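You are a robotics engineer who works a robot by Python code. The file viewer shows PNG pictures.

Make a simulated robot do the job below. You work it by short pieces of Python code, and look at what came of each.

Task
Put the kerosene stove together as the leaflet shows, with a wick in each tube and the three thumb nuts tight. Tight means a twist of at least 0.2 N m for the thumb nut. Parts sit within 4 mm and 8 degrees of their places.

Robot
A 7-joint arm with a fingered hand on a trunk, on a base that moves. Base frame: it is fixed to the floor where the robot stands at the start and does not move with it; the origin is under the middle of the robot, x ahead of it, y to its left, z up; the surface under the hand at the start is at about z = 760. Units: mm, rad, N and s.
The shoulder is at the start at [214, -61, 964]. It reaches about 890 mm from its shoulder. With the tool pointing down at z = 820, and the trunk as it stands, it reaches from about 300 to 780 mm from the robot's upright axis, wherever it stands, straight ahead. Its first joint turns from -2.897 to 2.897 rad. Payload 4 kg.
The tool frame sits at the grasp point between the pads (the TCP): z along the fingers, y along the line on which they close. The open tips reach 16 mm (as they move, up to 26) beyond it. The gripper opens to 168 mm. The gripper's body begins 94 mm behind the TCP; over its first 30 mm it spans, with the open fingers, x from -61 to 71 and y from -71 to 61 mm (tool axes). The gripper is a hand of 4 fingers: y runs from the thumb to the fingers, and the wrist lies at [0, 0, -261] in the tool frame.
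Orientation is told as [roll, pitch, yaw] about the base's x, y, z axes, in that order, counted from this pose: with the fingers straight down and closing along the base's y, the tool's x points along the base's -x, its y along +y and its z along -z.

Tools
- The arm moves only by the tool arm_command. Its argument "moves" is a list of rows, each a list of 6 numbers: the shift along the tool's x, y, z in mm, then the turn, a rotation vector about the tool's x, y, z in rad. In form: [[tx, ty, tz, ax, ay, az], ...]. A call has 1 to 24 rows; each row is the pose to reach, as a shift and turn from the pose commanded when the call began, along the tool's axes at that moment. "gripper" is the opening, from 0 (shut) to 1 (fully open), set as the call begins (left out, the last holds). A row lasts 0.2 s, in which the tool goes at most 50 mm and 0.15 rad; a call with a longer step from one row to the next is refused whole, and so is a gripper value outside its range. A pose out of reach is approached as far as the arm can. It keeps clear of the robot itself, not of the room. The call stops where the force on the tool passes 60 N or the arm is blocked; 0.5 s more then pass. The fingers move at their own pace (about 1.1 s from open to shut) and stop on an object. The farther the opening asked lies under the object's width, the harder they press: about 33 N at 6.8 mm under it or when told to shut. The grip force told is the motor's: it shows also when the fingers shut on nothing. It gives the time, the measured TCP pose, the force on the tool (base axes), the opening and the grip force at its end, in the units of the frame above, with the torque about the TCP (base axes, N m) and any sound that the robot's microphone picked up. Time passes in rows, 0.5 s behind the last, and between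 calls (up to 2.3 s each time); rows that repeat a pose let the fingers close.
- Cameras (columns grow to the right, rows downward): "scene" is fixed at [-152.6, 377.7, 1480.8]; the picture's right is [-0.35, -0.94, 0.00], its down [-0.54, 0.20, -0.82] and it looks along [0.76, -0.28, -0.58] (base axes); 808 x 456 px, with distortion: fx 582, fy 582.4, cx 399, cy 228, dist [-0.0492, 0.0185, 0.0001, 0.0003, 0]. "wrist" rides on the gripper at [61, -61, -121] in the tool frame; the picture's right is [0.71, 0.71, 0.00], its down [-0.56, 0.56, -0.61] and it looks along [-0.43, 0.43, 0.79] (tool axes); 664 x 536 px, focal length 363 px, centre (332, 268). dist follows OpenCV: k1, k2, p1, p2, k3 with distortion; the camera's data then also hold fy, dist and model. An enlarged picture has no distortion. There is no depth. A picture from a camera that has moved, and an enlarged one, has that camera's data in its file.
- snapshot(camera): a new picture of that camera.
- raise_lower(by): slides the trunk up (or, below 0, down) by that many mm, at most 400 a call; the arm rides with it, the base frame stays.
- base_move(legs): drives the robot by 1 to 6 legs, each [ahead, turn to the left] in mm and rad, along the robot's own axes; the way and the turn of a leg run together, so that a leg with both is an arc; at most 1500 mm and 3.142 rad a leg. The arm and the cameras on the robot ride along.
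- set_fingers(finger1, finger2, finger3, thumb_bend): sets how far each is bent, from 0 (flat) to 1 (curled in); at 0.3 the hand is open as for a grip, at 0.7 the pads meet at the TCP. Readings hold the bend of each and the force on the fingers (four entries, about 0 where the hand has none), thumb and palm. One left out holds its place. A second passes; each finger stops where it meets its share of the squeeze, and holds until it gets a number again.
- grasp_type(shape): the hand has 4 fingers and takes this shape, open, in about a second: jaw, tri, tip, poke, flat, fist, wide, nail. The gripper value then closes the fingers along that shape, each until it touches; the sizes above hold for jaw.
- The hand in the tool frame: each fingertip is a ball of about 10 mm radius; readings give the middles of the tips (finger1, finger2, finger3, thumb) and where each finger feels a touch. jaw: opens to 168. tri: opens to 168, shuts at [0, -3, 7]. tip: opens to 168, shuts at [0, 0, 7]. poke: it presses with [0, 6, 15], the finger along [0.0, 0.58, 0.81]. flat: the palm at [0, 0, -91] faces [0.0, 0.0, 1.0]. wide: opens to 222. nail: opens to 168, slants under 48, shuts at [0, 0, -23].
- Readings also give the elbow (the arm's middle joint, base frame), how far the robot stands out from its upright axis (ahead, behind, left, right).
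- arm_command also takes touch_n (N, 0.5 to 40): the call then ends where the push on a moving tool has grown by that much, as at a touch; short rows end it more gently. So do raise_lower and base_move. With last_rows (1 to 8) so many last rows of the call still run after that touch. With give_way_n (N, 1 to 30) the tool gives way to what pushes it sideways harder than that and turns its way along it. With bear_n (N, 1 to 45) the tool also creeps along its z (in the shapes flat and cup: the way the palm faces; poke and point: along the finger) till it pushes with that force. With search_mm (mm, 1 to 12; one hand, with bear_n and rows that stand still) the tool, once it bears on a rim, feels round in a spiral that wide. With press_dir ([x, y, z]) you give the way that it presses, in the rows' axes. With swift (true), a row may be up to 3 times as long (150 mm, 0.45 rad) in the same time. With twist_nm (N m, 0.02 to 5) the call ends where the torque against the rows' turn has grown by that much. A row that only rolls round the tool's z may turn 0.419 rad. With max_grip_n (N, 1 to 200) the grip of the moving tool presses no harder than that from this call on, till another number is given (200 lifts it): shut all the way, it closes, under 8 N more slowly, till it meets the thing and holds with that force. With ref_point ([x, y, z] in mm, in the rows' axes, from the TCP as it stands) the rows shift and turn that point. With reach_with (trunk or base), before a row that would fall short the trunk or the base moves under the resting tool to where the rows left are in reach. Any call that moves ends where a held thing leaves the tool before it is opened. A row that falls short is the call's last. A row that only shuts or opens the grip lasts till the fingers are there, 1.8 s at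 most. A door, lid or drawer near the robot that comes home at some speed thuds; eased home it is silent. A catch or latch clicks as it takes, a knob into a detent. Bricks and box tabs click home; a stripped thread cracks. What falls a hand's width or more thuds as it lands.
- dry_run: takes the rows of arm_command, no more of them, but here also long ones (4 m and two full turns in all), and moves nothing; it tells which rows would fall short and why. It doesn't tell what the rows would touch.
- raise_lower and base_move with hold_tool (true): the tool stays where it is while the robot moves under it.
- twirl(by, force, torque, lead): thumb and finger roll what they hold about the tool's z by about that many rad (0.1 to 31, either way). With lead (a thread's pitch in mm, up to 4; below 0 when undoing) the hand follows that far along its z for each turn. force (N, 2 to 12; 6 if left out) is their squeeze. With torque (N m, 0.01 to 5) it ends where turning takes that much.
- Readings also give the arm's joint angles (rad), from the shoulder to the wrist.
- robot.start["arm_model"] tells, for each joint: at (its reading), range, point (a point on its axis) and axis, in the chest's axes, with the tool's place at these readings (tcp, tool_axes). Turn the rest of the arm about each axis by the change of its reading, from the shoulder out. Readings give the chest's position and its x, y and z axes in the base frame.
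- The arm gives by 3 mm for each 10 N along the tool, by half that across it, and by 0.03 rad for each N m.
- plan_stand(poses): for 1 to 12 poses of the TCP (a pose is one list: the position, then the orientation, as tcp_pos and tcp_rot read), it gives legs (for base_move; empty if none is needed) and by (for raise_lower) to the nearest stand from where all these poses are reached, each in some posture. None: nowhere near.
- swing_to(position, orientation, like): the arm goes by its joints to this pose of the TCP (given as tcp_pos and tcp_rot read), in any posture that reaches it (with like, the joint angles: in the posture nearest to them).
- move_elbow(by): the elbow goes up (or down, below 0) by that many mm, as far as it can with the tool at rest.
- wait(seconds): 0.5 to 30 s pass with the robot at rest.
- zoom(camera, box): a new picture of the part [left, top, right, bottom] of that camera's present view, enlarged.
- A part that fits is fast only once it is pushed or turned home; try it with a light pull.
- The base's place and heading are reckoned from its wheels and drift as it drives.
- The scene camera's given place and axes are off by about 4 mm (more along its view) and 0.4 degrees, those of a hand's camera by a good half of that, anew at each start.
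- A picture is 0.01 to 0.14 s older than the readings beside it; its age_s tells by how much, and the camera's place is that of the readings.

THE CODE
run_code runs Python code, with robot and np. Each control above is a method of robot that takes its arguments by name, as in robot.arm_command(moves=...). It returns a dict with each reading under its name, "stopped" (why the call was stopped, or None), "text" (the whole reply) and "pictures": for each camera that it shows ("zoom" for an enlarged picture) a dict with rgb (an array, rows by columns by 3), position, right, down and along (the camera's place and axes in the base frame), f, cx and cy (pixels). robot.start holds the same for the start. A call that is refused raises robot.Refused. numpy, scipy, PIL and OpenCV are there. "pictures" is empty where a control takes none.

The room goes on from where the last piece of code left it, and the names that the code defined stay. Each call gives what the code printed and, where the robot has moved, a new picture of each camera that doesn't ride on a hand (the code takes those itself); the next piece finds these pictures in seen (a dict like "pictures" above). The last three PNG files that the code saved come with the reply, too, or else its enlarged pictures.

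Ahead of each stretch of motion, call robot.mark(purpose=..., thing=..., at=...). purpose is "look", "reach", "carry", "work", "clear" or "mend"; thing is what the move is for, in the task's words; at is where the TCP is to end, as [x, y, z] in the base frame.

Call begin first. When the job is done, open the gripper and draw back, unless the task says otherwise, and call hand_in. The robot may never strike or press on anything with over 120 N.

Request:
begin()

```text
The code runs in /workdir/runs/start0.
time_s: 0.0
tcp_pos: [382.3, 206.2, 1081.8]
tcp_rot: [0.0, 0.0, 0.001]
force: [0.0, 0.0, -0.3]
ft_torque: [-0.03, -0.01, 0.02]
gripper_width: 168.3
finger_force: 0.0
shape: jaw
bend: [0.3, 0.3, 0.3, 0.3]
finger forces: [0.0, 0.0, 0.1, 0.0, 0.0, 0.1]
fingertips: [[92.4, 0.0, 6.4], [-0.2, 92.8, 7.2], [-93.2, -0.5, 6.7], [0.1, -93.4, 6.9]]
joint angles: [0.379, -1.319, -0.01, 1.581, -0.305, 1.571, -0.325]
elbow: [234.0, -34.4, 1305.5]
trunk travel left (down, up): [-528.0, 62.0]
robot x, y, heading: [-0.6, 0.0, 0.003]
stands out: [487.0, 255.0, 312.0, 267.0]
chest position: [0.8, -0.0, 1043.5]
chest axes: [[1.0, 0.0, 0.0], [0.0, 1.0, -0.0001], [0.0, 0.0001, 1.0]]
at 0 s; pictures: scene
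```

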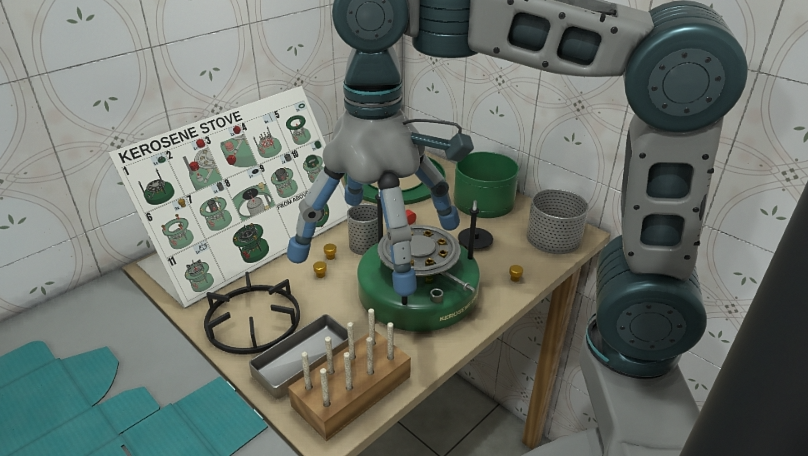

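```python
from PIL import Image
import cv2
def save(p,name,scale=1):
    im=Image.fromarray(p['rgb'] if isinstance(p,dict) else p)
    if scale!=1: im=im.resize((int(im.width*scale),int(im.height*scale)),Image.LANCZOS)
    im.save(name)
print(robot.start.keys())
print(robot.start['arm_model'])
r=robot.zoom(camera='scene',box=[100,80,350,310]); print(r['text']); p=r['pictures']['zoom']; print({k:v for k,v in p.items() if k!='rgb'},p['rgb'].shape); save(p,'z1.png')
r=robot.snapshot(camera='wrist'); p=r['pictures']['wrist']; print({k:v for k,v in p.items() if k!='rgb'}); save(p,'w.png',1.5)
r=robot.zoom(camera='scene',box=[330,140,620,340]); save(r['pictures']['zoom'],'z2.png')
```

```text
dict_keys(['stopped', 'text', 'time_s', 'tcp_pos', 'tcp_rot', 'force', 'ft_torque', 'gripper_width', 'finger_force', 'shape', 'bend', 'finger forces', 'fingertips', 'joint angles', 'elbow', 'trunk travel left (down, up)', 'robot x, y, heading', 'stands out', 'chest position', 'chest axes', 'pictures', 'arm_model'])
{'at': [0.37909, -1.32017, -0.01117, 1.58179, -0.30491, 1.57097, -0.32481], 'range': [[-2.86234, 2.86234], [-2.35619, 2.35619], [-1.46608, 2.05949], [0.03491, 2.56563], [-1.46608, 1.46608], [-2.00713, 2.00713], [-3.00197, 3.00197]], 'point': [[60.0, -0.1, -159.7], [214.2, -61.5, -79.7], [214.2, -61.5, 0.1], [233.6, -34.8, 262.7], [358.2, 136.1, 298.7], [382.1, 207.1, 298.7], [382.1, 207.1, 228.7]], 'axis': [[0.0, 0.0001, -1.0], [0.0, 0.0001, -1.0], [-0.8082, 0.5889, 0.0], [-0.8082, 0.5889, 0.0], [0.0001, 0.0002, -1.0], [-0.9477, 0.3192, 0.0], [0.0001, 0.0001, -1.0]], 'slides': [False, False, False, False, False, False, False], 'tcp': [382.1, 207.1, 38.0], 'tool_axes': [[-1.0, 0.0001, -0.0001], [0.0001, 1.0, 0.0001], [0.0001, 0.0001, -1.0]]}
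1.95 times; it has an f, cx and cy of its own
{'position': array([-152.6,  377.7, 1480.8]), 'right': array([-0.349 , -0.9371,  0.    ]), 'down': array([-0.5414,  0.2016, -0.8162]), 'along': array([ 0.7649, -0.2849, -0.5777]), 'f': 1136.5, 'cx': 748.2, 'cy': 293.0, 'age_s': 0.035} (455, 808, 3)
{'position': array([ 321.8,  146.9, 1202.6]), 'right': array([-7.078e-01,  7.064e-01,  2.000e-04]), 'down': array([0.5568, 0.5577, 0.6155]), 'along': array([ 0.4347,  0.4358, -0.7881]), 'f': 362.6, 'cx': 332.0, 'cy': 268.0, 'age_s': 0.046}
at 0 s; pictures: z1.png, w.png, z2.png
```

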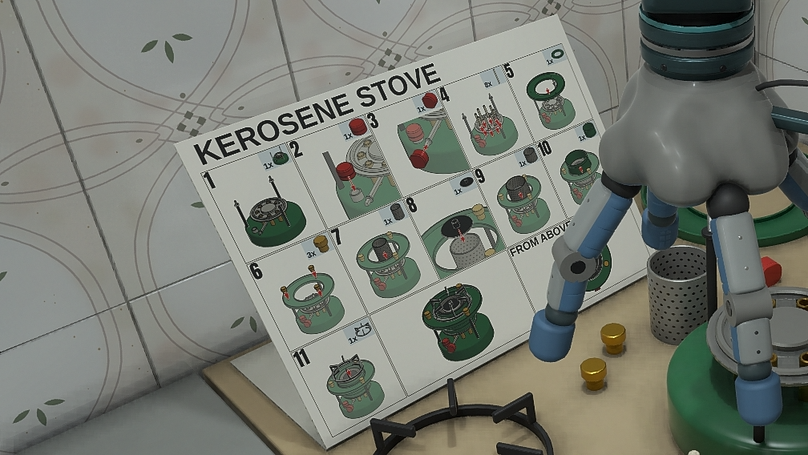

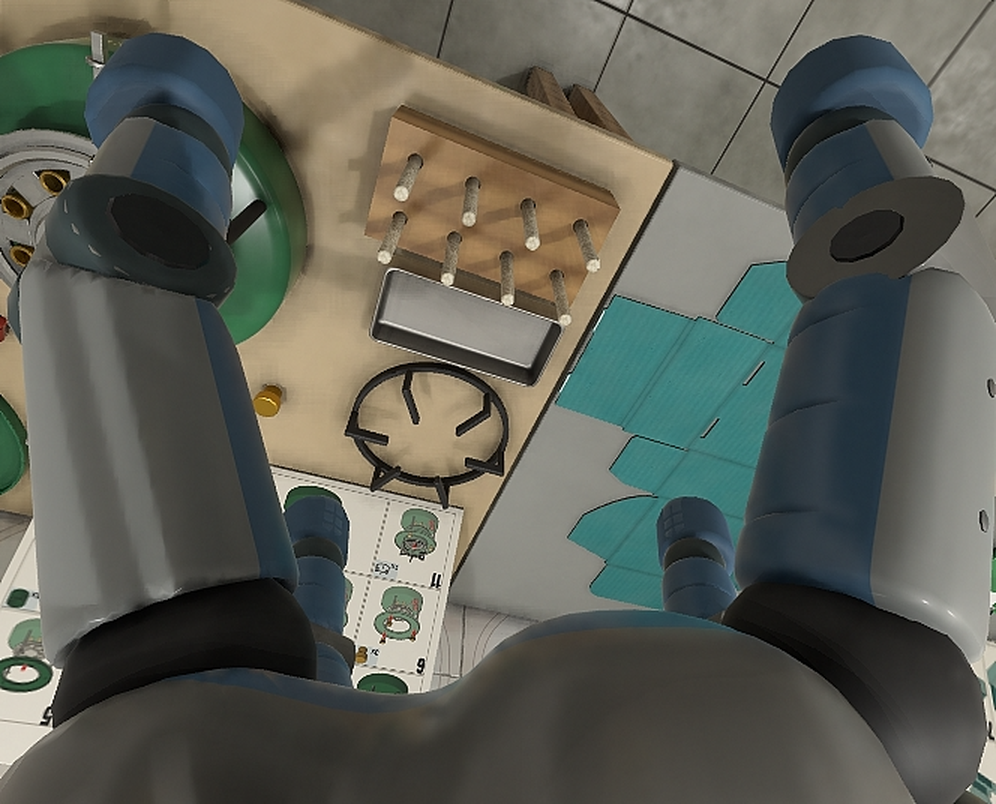

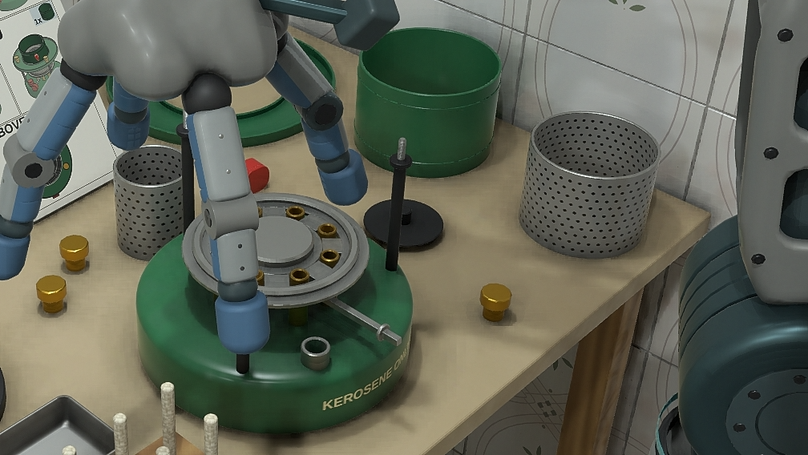

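```python
for i,b in enumerate([[115,120,235,205],[200,85,320,170],[140,180,260,265]]):
    r=robot.zoom(camera='scene',box=b); print(r['text']); save(r['pictures']['zoom'],f'z{i}.png',1.6)
```

```text
5.28 times; it has an f, cx and cy of its own
5.29 times; it has an f, cx and cy of its own
5.31 times; it has an f, cx and cy of its own
at 0 s; pictures: z0.png, z1.png, z2.png
```

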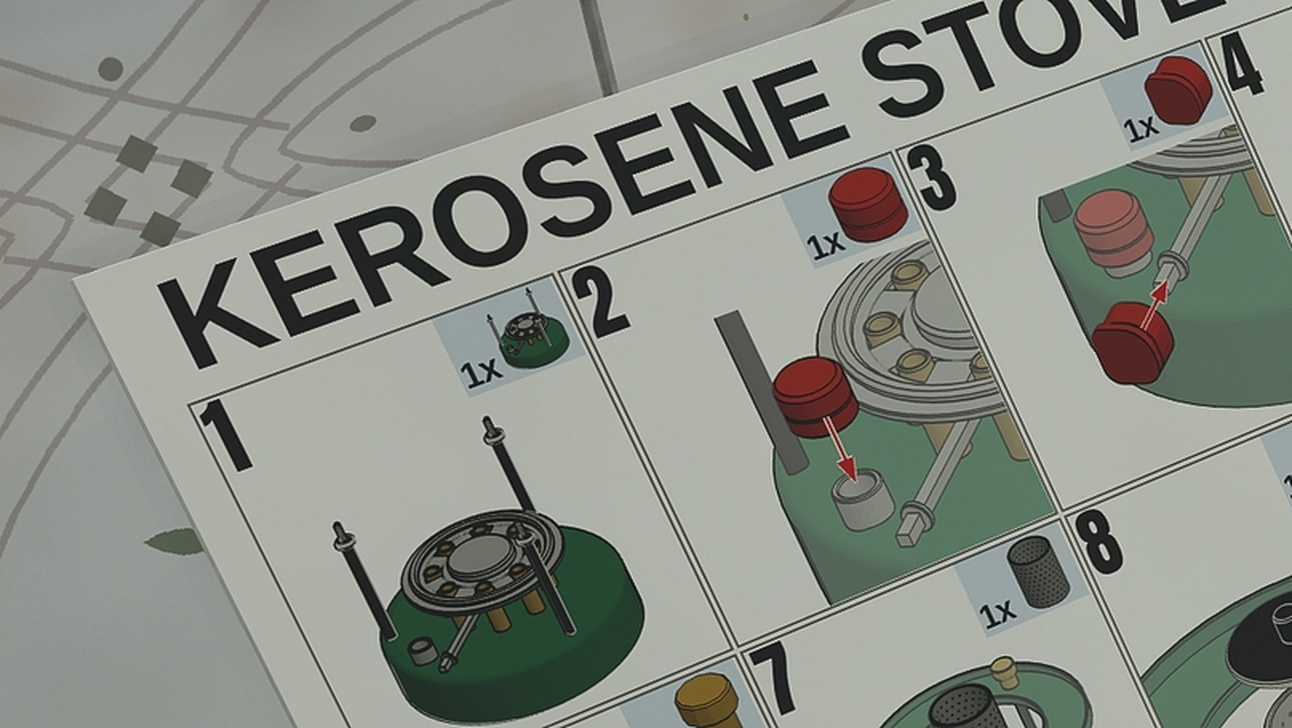

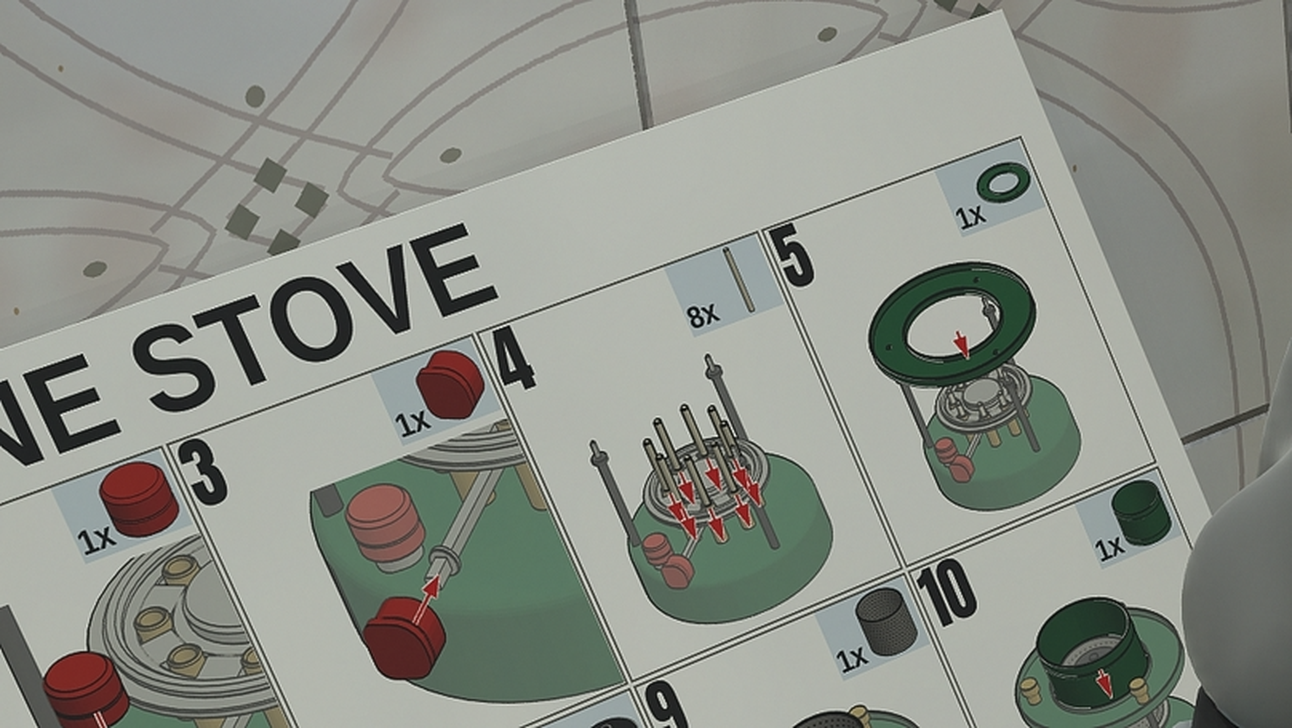

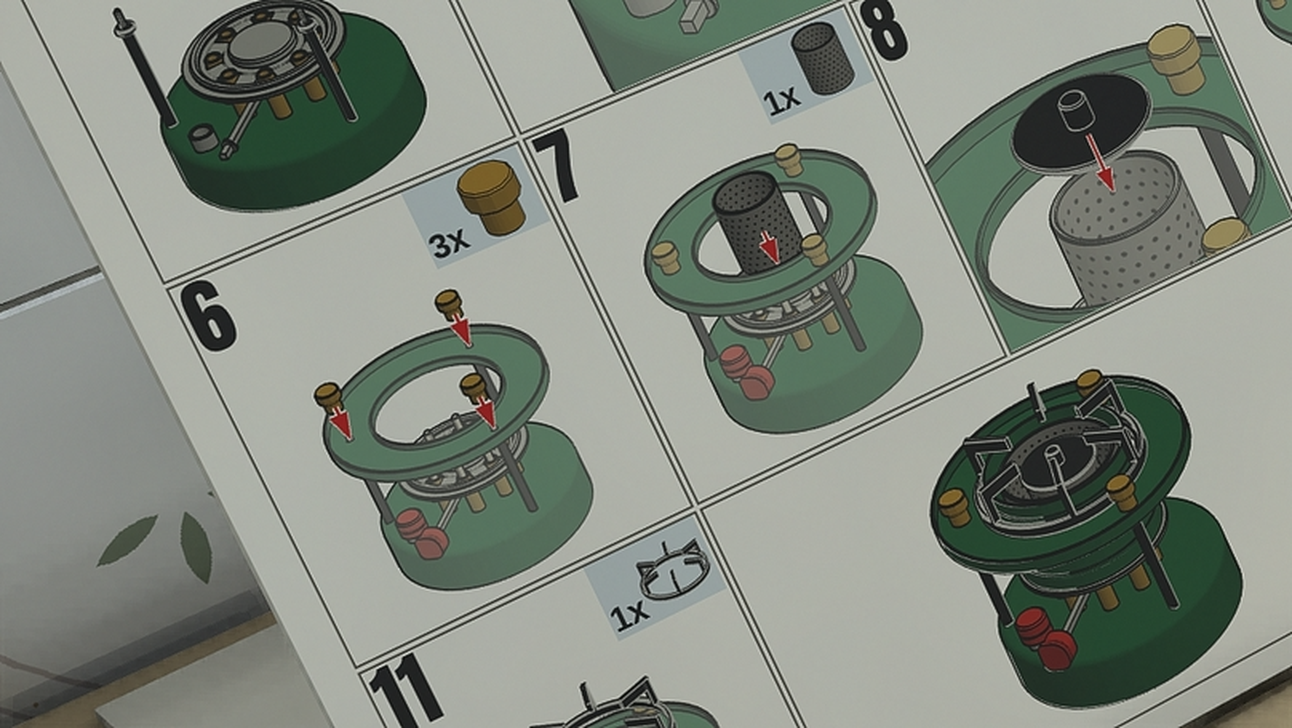

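```python
for i,b in enumerate([[225,145,345,230],[165,215,285,305],[175,125,255,190]]):
    r=robot.zoom(camera='scene',box=b); print(r['text']); save(r['pictures']['zoom'],f'z{i}.png',1.6)
```

```text
5.33 times; it has an f, cx and cy of its own
5.02 times; it has an f, cx and cy of its own
6.93 times; it has an f, cx and cy of its own
at 0 s; pictures: z0.png, z1.png, z2.png
```

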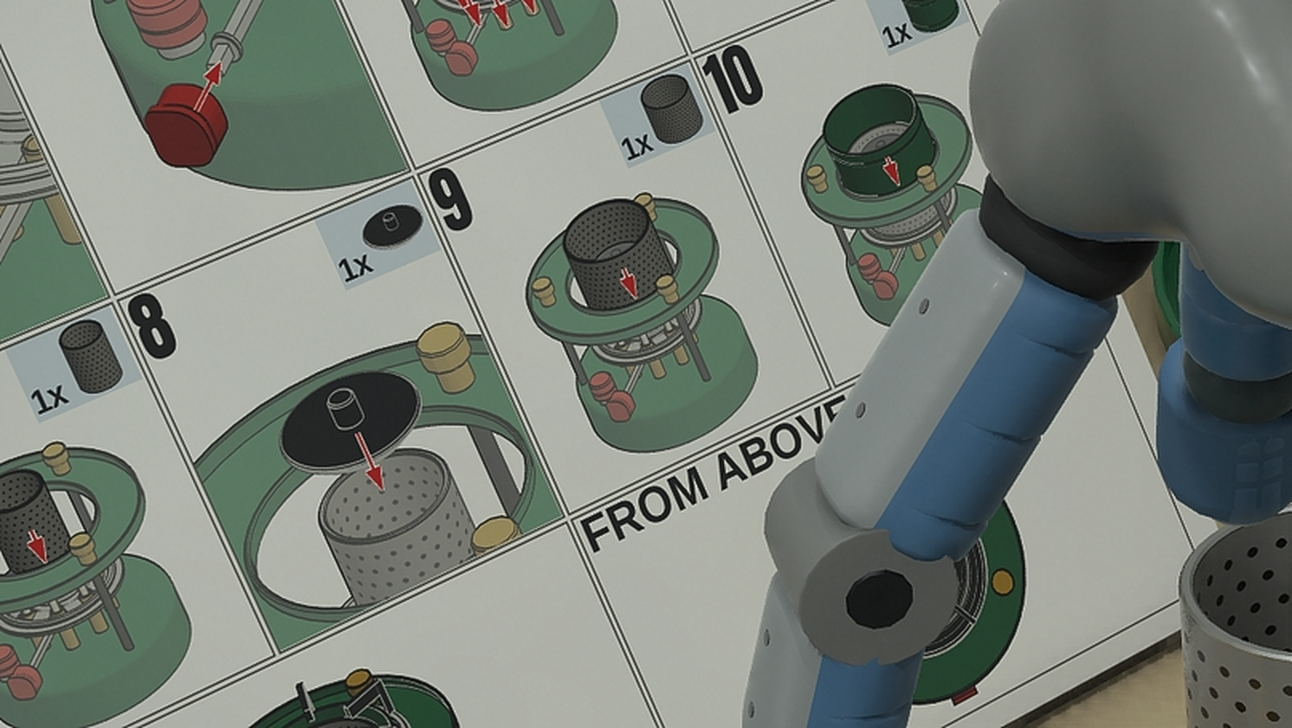

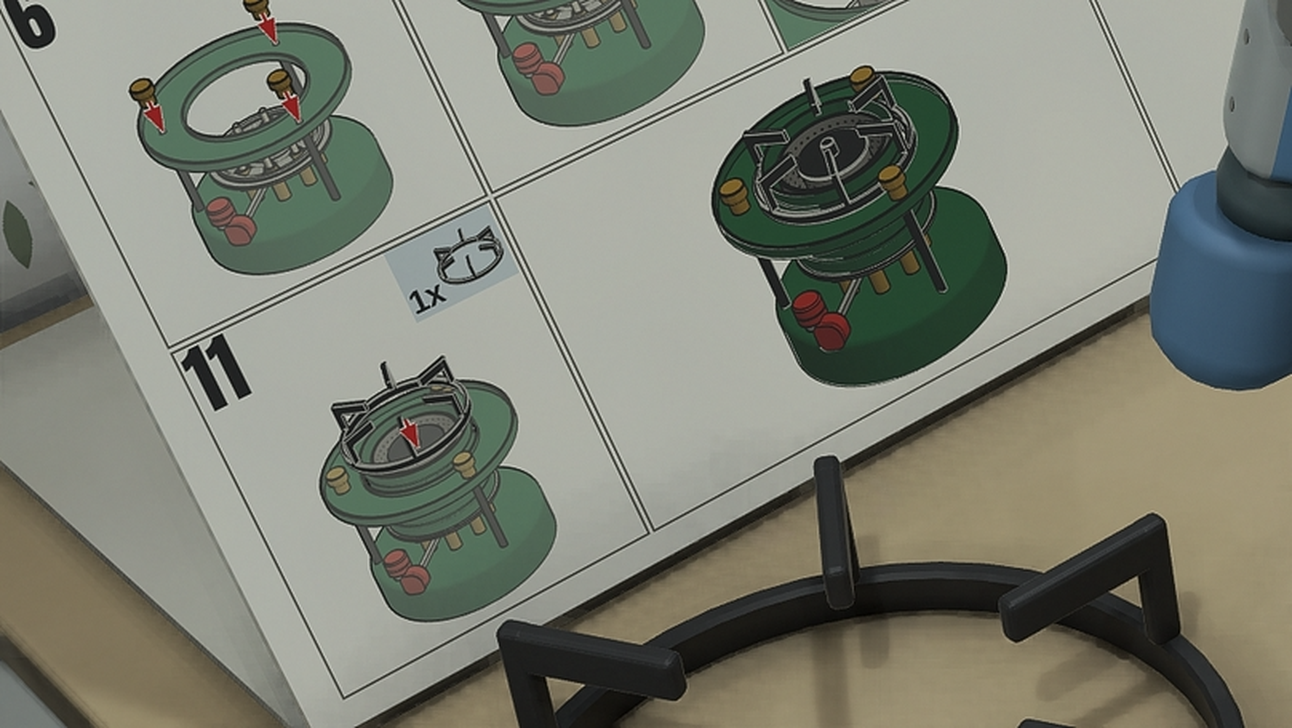

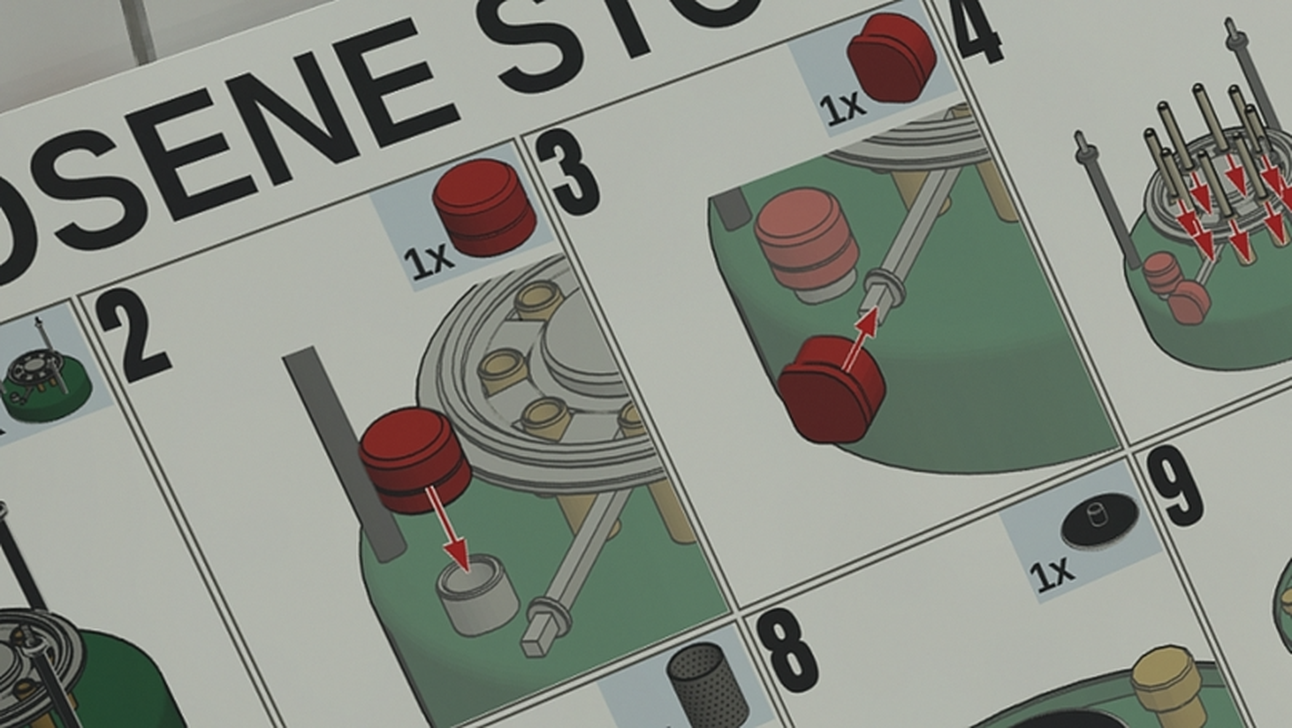

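```python
Z={}
for i,b in enumerate([[370,205,505,281],[370,262,505,338],[270,295,430,445]]):
    r=robot.zoom(camera='scene',box=b); print(r['text']); Z[i]=r['pictures']['zoom']; save(r['pictures']['zoom'],f'z{i}.png',1.6)
```

```text
5.98 times; it has an f, cx and cy of its own
5.97 times; it has an f, cx and cy of its own
3.00 times; it has an f, cx and cy of its own
at 0 s; pictures: z0.png, z1.png, z2.png
```

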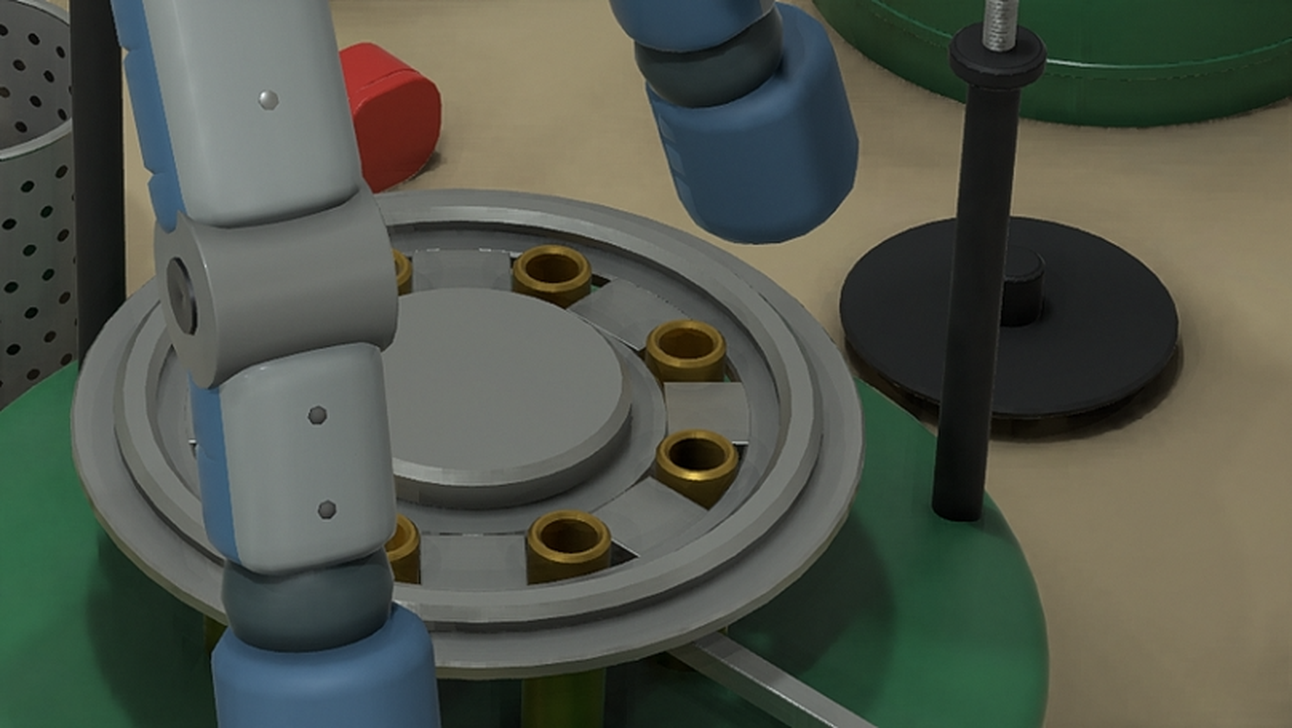

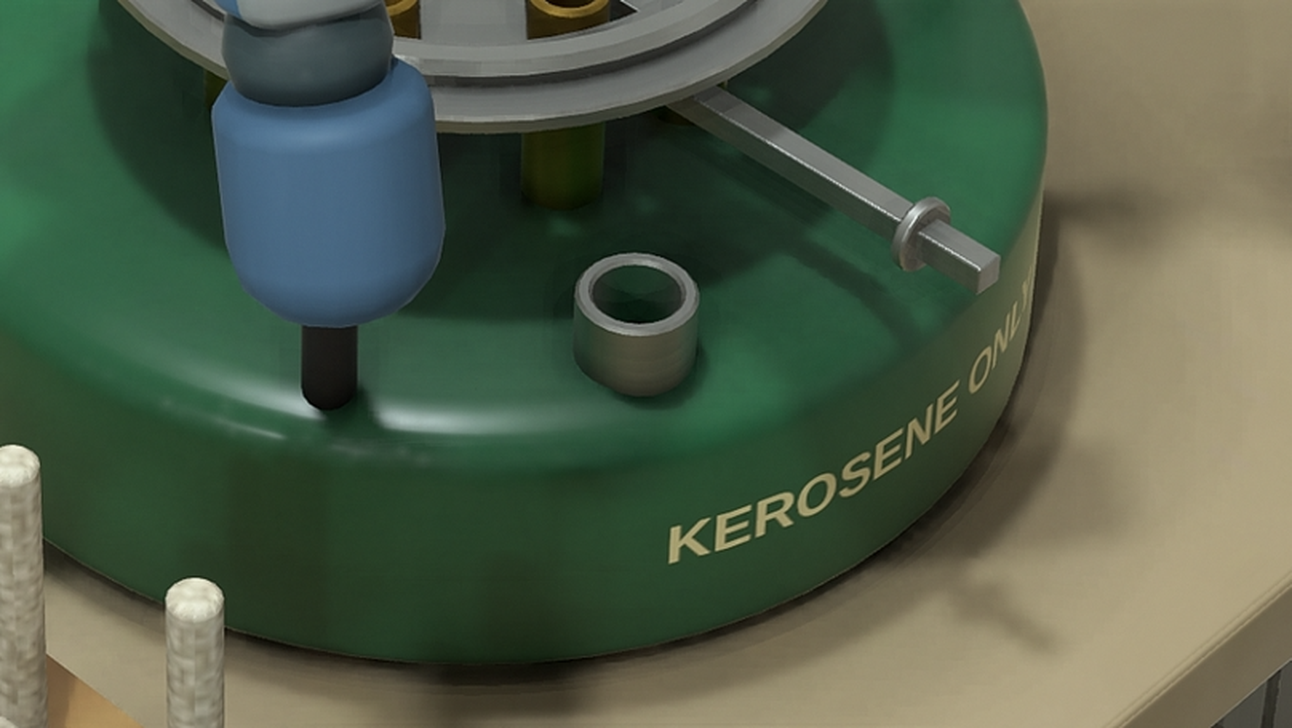

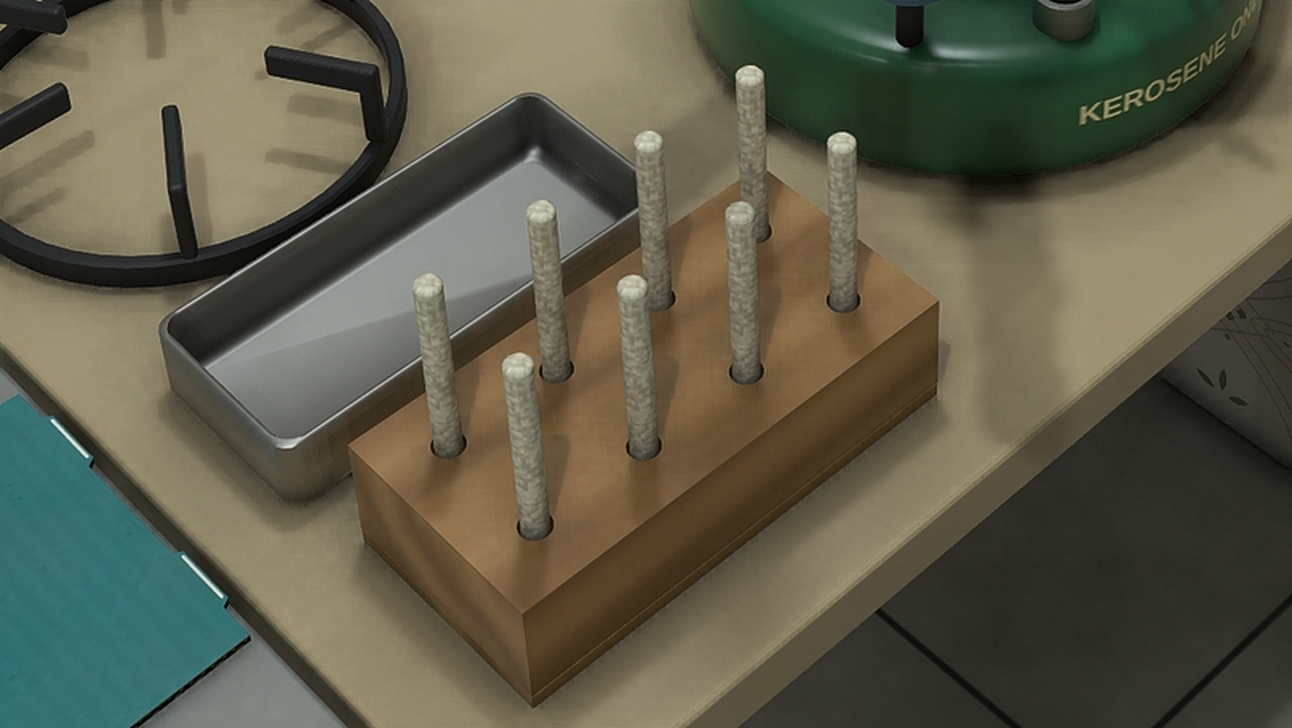

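```python
def ray(p,u,v):
    d=p['along']+p['right']*(u-p['cx'])/p['f']+p['down']*(v-p['cy'])/p['f']
    return np.array(p['position'],float),d/np.linalg.norm(d)
def onz(p,u,v,z):
    o,d=ray(p,u,v); return o+d*(z-o[2])/d[2]
def proj(p,X):
    X=np.atleast_2d(np.array(X,float))-p['position']
    z=X@p['along']; return np.stack([p['cx']+p['f']*(X@p['right'])/z,p['cy']+p['f']*(X@p['down'])/z],1).squeeze()
def tri(obs):
    A=np.zeros((3,3));b=np.zeros(3)
    for p,u,v in obs:
        o,d=ray(p,u,v);M=np.eye(3)-np.outer(d,d);A+=M;b+=M@o
    X=np.linalg.solve(A,b)
    return X,[round(float(np.linalg.norm(np.cross(X-ray(p,u,v)[0],ray(p,u,v)[1]))),2) for p,u,v in obs]
np.set_printoptions(precision=2,suppress=True,linewidth=160)
W0={}
r=robot.zoom(camera='wrist',box=[0,0,220,280]); W0[0]=r['pictures']['zoom']; save(W0[0],'a.png',1.6); print(r['text'],W0[0]['rgb'].shape)
r=robot.zoom(camera='wrist',box=[225,60,425,222]); W0[1]=r['pictures']['zoom']; save(W0[1],'b.png',1.6); print(r['text'])
r=robot.zoom(camera='scene',box=[320,145,500,270]); Z[3]=r['pictures']['zoom']; save(Z[3],'c.png',1.6)
```

```text
1.91 times; it has an f, cx and cy of its own (536, 664, 3)
3.31 times; it has an f, cx and cy of its own
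at 0 s; pictures: a.png, b.png, c.png
```

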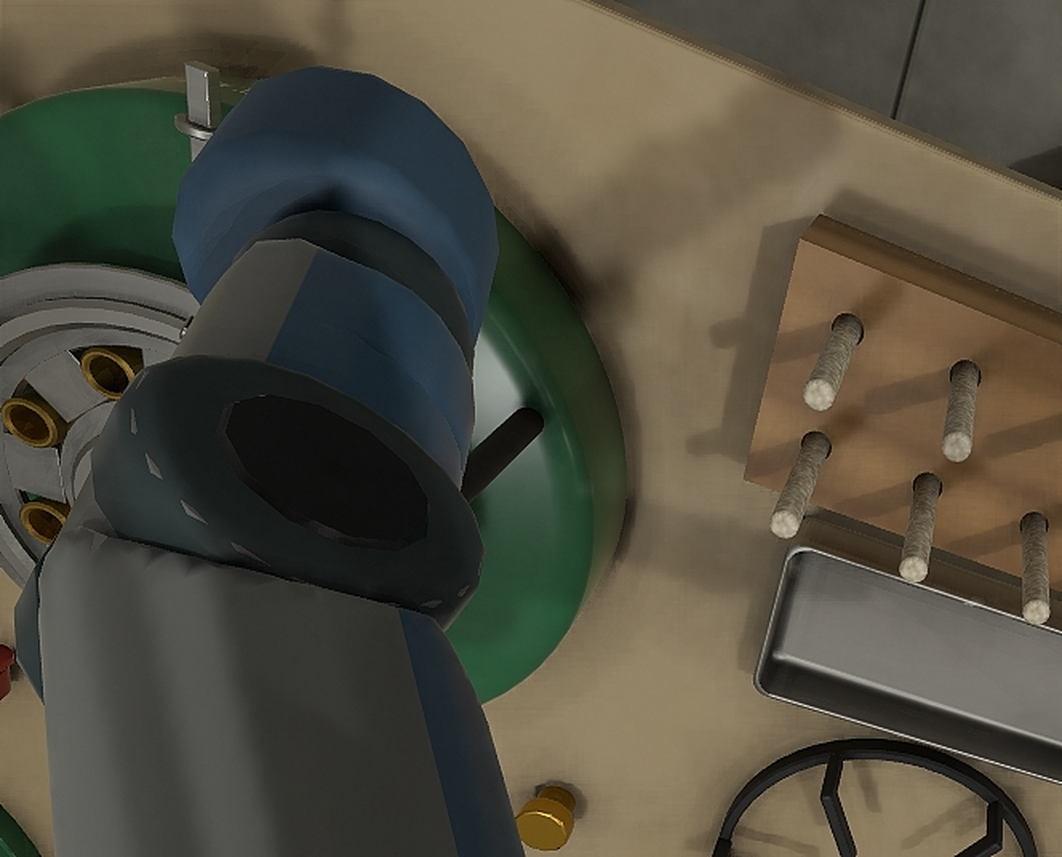

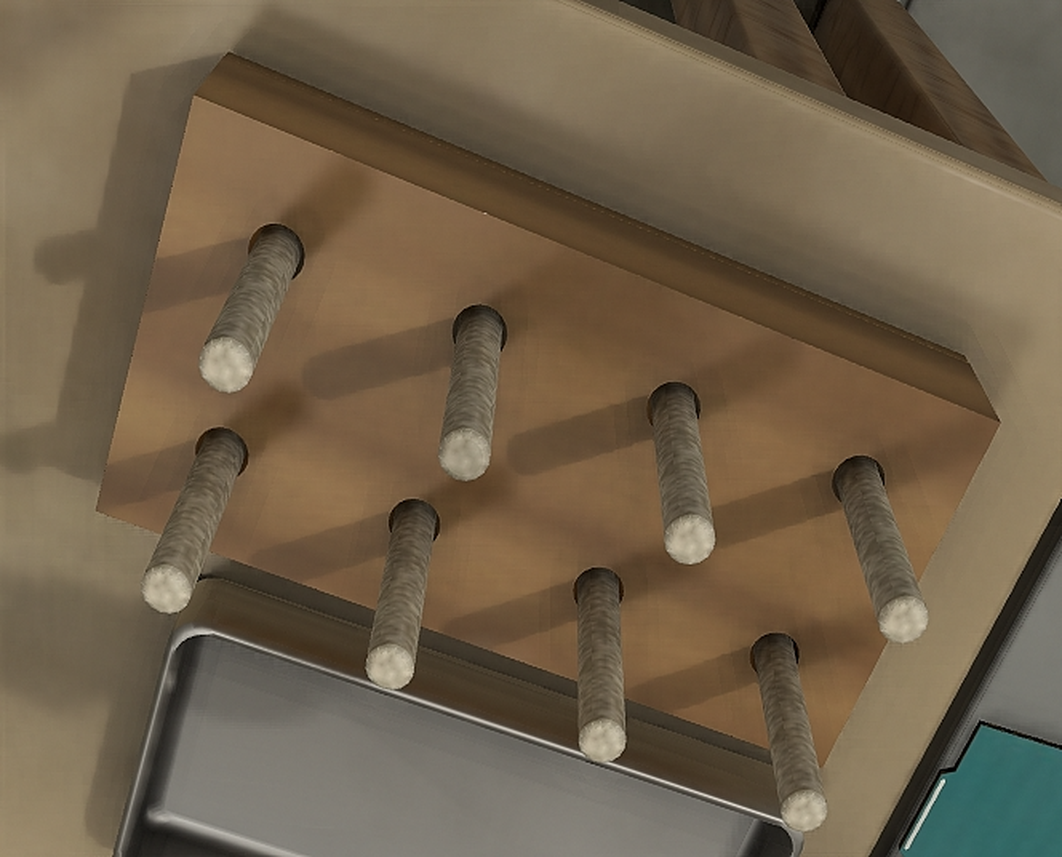

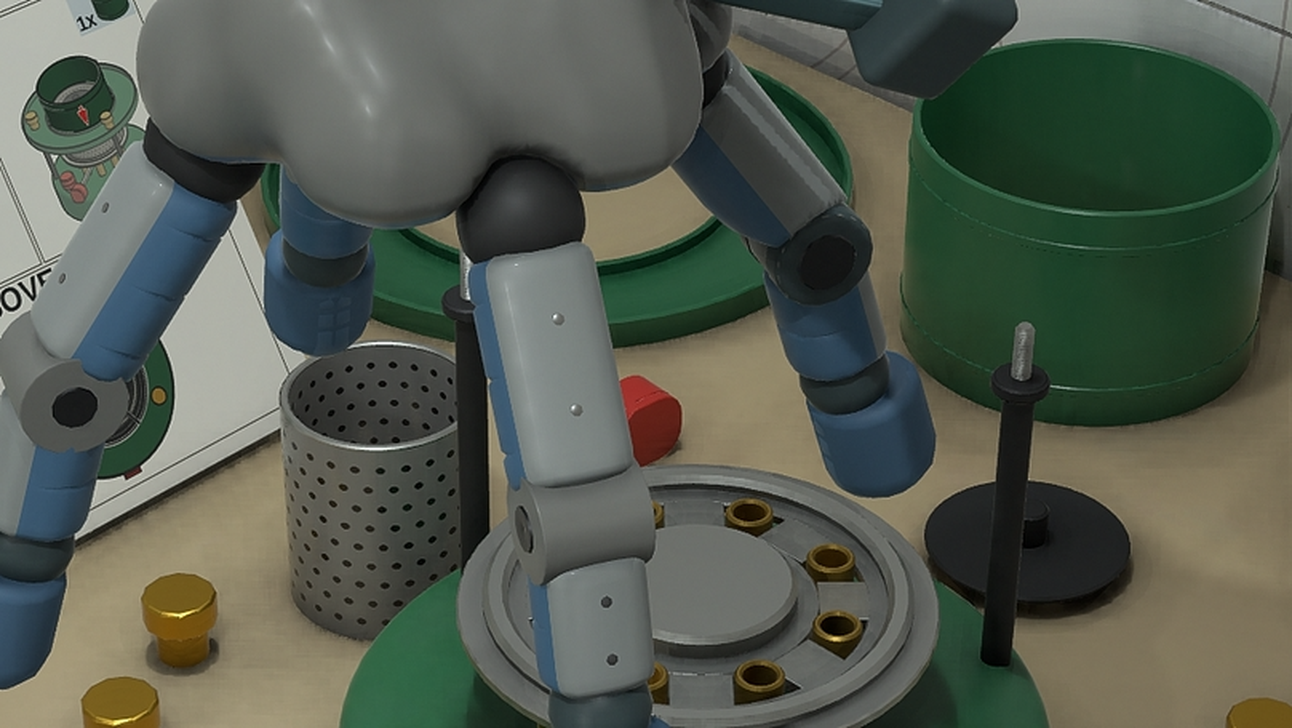

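```python
s=1.6
def S(p,u,v,s=1.6): return (p,(u+.5)/s-.5,(v+.5)/s-.5)
wk_s=[(842,143),(740,213),(633,287),(518,364),(750,77),(649,142),(541,211),(428,285)]
wk_w=[(226,365),(465,455),(689,540),(903,620),(167,589),(390,667),(602,741),(804,810)]
WT=[]
for a,b in zip(wk_s,wk_w):
    X,e=tri([S(Z[2],*a),S(W0[1],*b)]); print(X,e); WT.append(X)
print('holes')
hs=[(843,300),(746,372),(644,447),(535,526),(757,230),(658,298),(555,370),(448,444)]
hw=[(277,250),(480,330),(674,406),(859,480),(222,452),(414,522),(599,590),(775,656)]
for a,b in zip(hs,hw):
    print(*tri([S(Z[2],*a),S(W0[1],*b)]))
print('corner',tri([S(Z[2],938,299),S(W0[1],194,95)]),tri([S(Z[2],937,395),S(W0[1],229,52)]),tri([S(Z[2],524,613),S(W0[1],999,421)]),tri([S(Z[2],533,705),S(W0[1],965,355)]))
print('shaft end',tri([S(Z[1],989,273),S(W0[0],201,66)]))
print('post',tri([S(Z[1],329,392),S(W0[0],528,422)]))
print('tubes',tri([S(Z[0],698,452),S(W0[0],107,371)]),tri([S(Z[0],686,343),S(W0[0],30,421)]),tri([S(Z[0],568,534),S(W0[0],107,371)]),tri([S(Z[0],698,452),S(W0[0],30,421)]),tri([S(Z[0],686,343),S(W0[0],45,520)]),tri([S(Z[0],552,267),S(W0[0],45,520)]))
print('red',onz(*S(W0[0],0,672),775),onz(*S(Z[3],650,420),775))
for n,(u,v) in dict(nut=(183,650),inner=(372,590),disc=(1027,560),drum=(1080,330),ring=(555,170)).items(): print(n,onz(*S(Z[3],u,v),760))
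```

```text
[433.46 175.95 868.33] [2.71, 2.71]
[415.37 214.76 869.83] [2.79, 2.79]
[397.79 253.06 870.81] [2.94, 2.94]
[380.18 291.37 872.24] [2.74, 2.74]
[471.8  193.32 868.43] [3.09, 3.09]
[453.63 231.8  870.28] [3.12, 3.12]
[436.01 270.26 871.43] [2.99, 2.99]
[418.28 308.37 872.29] [2.95, 2.95]
holes
[433.04 175.97 798.09] [2.23, 2.23]
[415.32 214.71 798.86] [2.4, 2.4]
[397.47 253.21 800.22] [2.55, 2.55]
[380.03 291.77 801.36] [2.65, 2.65]
[471.23 192.98 799.48] [2.86, 2.86]
[453.9  231.91 799.72] [2.58, 2.58]
[436.17 270.73 800.46] [2.65, 2.65]
[418.51 308.96 802.02] [2.88, 2.88]
corner (array([423.08, 147.04, 797.44]), [2.21, 2.21]) (array([423.06, 147.15, 751.21]), [2.49, 2.49]) (array([351.52, 302.49, 801.71]), [2.71, 2.71]) (array([351.62, 302.8 , 757.76]), [2.35, 2.35])
shaft end (array([503.37,  -0.44, 821.65]), [1.38, 1.38])
post (array([535.65, 114.62, 803.78]), [3.02, 3.02])
tubes (array([593.01,  18.05, 844.76]), [1.82, 1.82]) (array([629.14,   4.7 , 841.67]), [2.12, 2.12]) (array([643.08,   8.08, 784.94]), [10.38, 10.38]) (array([705.61, -33.15, 750.28]), [4.91, 4.91]) (array([652.54,   8.51, 835.95]), [17.21, 17.21]) (array([660.22,  19.68, 843.01]), [2.19, 2.19])
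red [816.76   6.52 775.  ] [811.6   -8.23 775.  ]
nut [757.01 185.63 760.  ]
inner [766.99 114.29 760.  ]
disc [ 702.34 -110.16  760.  ]
drum [ 831.7  -197.96  760.  ]
ring [1021.62  -47.34  760.  ]
at 0 s; pictures: none, as the robot has not moved
```

```python
from scipy.spatial.transform import Rotation as Rot
r=robot.zoom(camera='scene',box=[0,0,808,456]); P0=r['pictures']['zoom']; print(r['text'],P0['f'],P0['cx'],P0['cy'])
def topview(p,z,x0,x1,y0,y1,res):
    xs=np.arange(x1,x0,-res); ys=np.arange(y1,y0,-res)
    XX,YY=np.meshgrid(xs,ys,indexing='ij')
    uv=proj(p,np.stack([XX.ravel(),YY.ravel(),np.full(XX.size,z)],1)).reshape(*XX.shape,2).astype(np.float32)
    return cv2.remap(p['rgb'],uv[...,0],uv[...,1],cv2.INTER_CUBIC)
im=topview(P0,760,0,1300,-600,600,1.25).copy()
for x in range(0,1300,100):
    v=int((1300-x)/1.25); cv2.line(im,(0,v),(959,v),(255,255,0),1); cv2.putText(im,str(x),(2,v-2),0,.5,(255,0,0),1)
for y in range(-500,600,100):
    u=int((600-y)/1.25); cv2.line(im,(u,0),(u,1039),(255,255,0),1); cv2.putText(im,str(y),(u+2,14),0,.5,(255,0,0),1)
save(im,'top.png')
r=robot.zoom(camera='scene',box=[440,200,808,456]); Z[4]=r['pictures']['zoom']; save(Z[4],'b.png',1.6)
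```

```text
0.97 times; it has an f, cx and cy of its own 567.1 399.1 227.6
at 0 s; pictures: top.png, b.png
```

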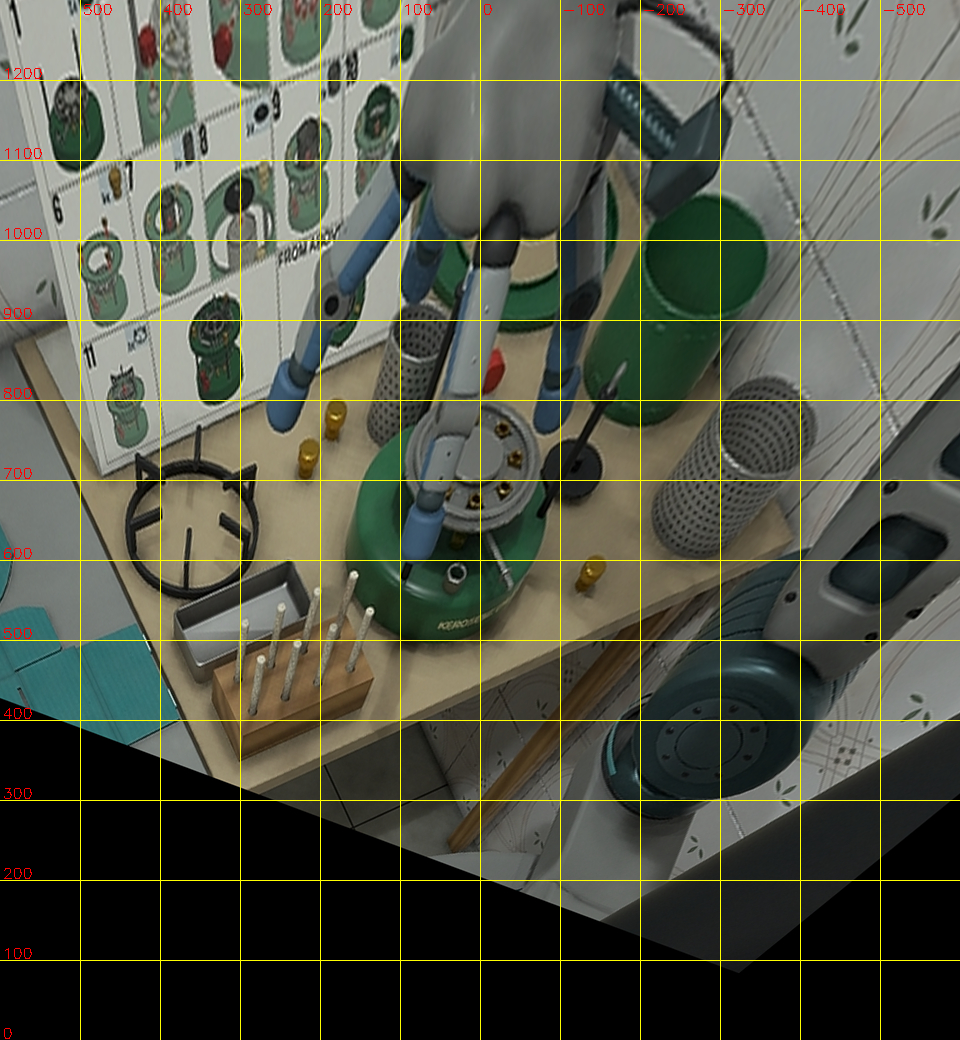

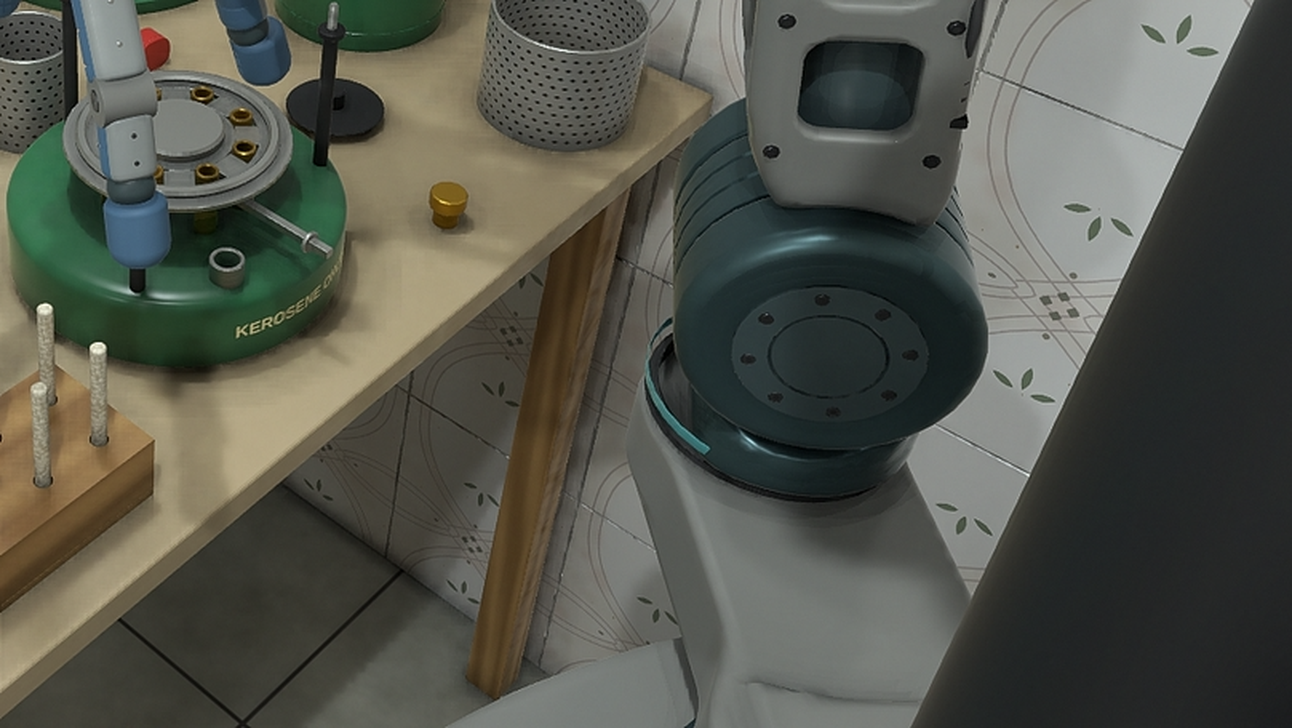

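```python
r=robot.zoom(camera='wrist',box=[290,0,470,145]); W0[2]=r['pictures']['zoom']; save(W0[2],'a.png',1.6)
print('right leg foot',onz(*S(Z[4],497,697),0),onz(*S(Z[4],470,680),0))
poses=[[905,-45,770,0,0,0],[815,0,775,0,0,0],[503,0,825,0,0,0],[433,176,860,0,0,0],[380,291,860,0,0,0],[570,-133,780,0,0,0],[835,-198,840,0,0,0],[635,360,780,0,0,0],[520,40,950,0,0,0],[610,50,1060,0,0,0],[835,-198,1040,0,0,0]]
r=robot.plan_stand(poses=poses); print(r['text'])
r=robot.zoom(camera='scene',box=[520,330,808,456]); save(r['pictures']['zoom'],'b.png',1.3)
```

```text
right leg foot [ 642.49 -329.79   -0.  ] [ 669.59 -313.94   -0.  ]
legs: [[0.0, -0.464], [167.7, 0.0], [0.0, 0.726]]
by: 0.0
at 0 s; pictures: scene, a.png, b.png
```

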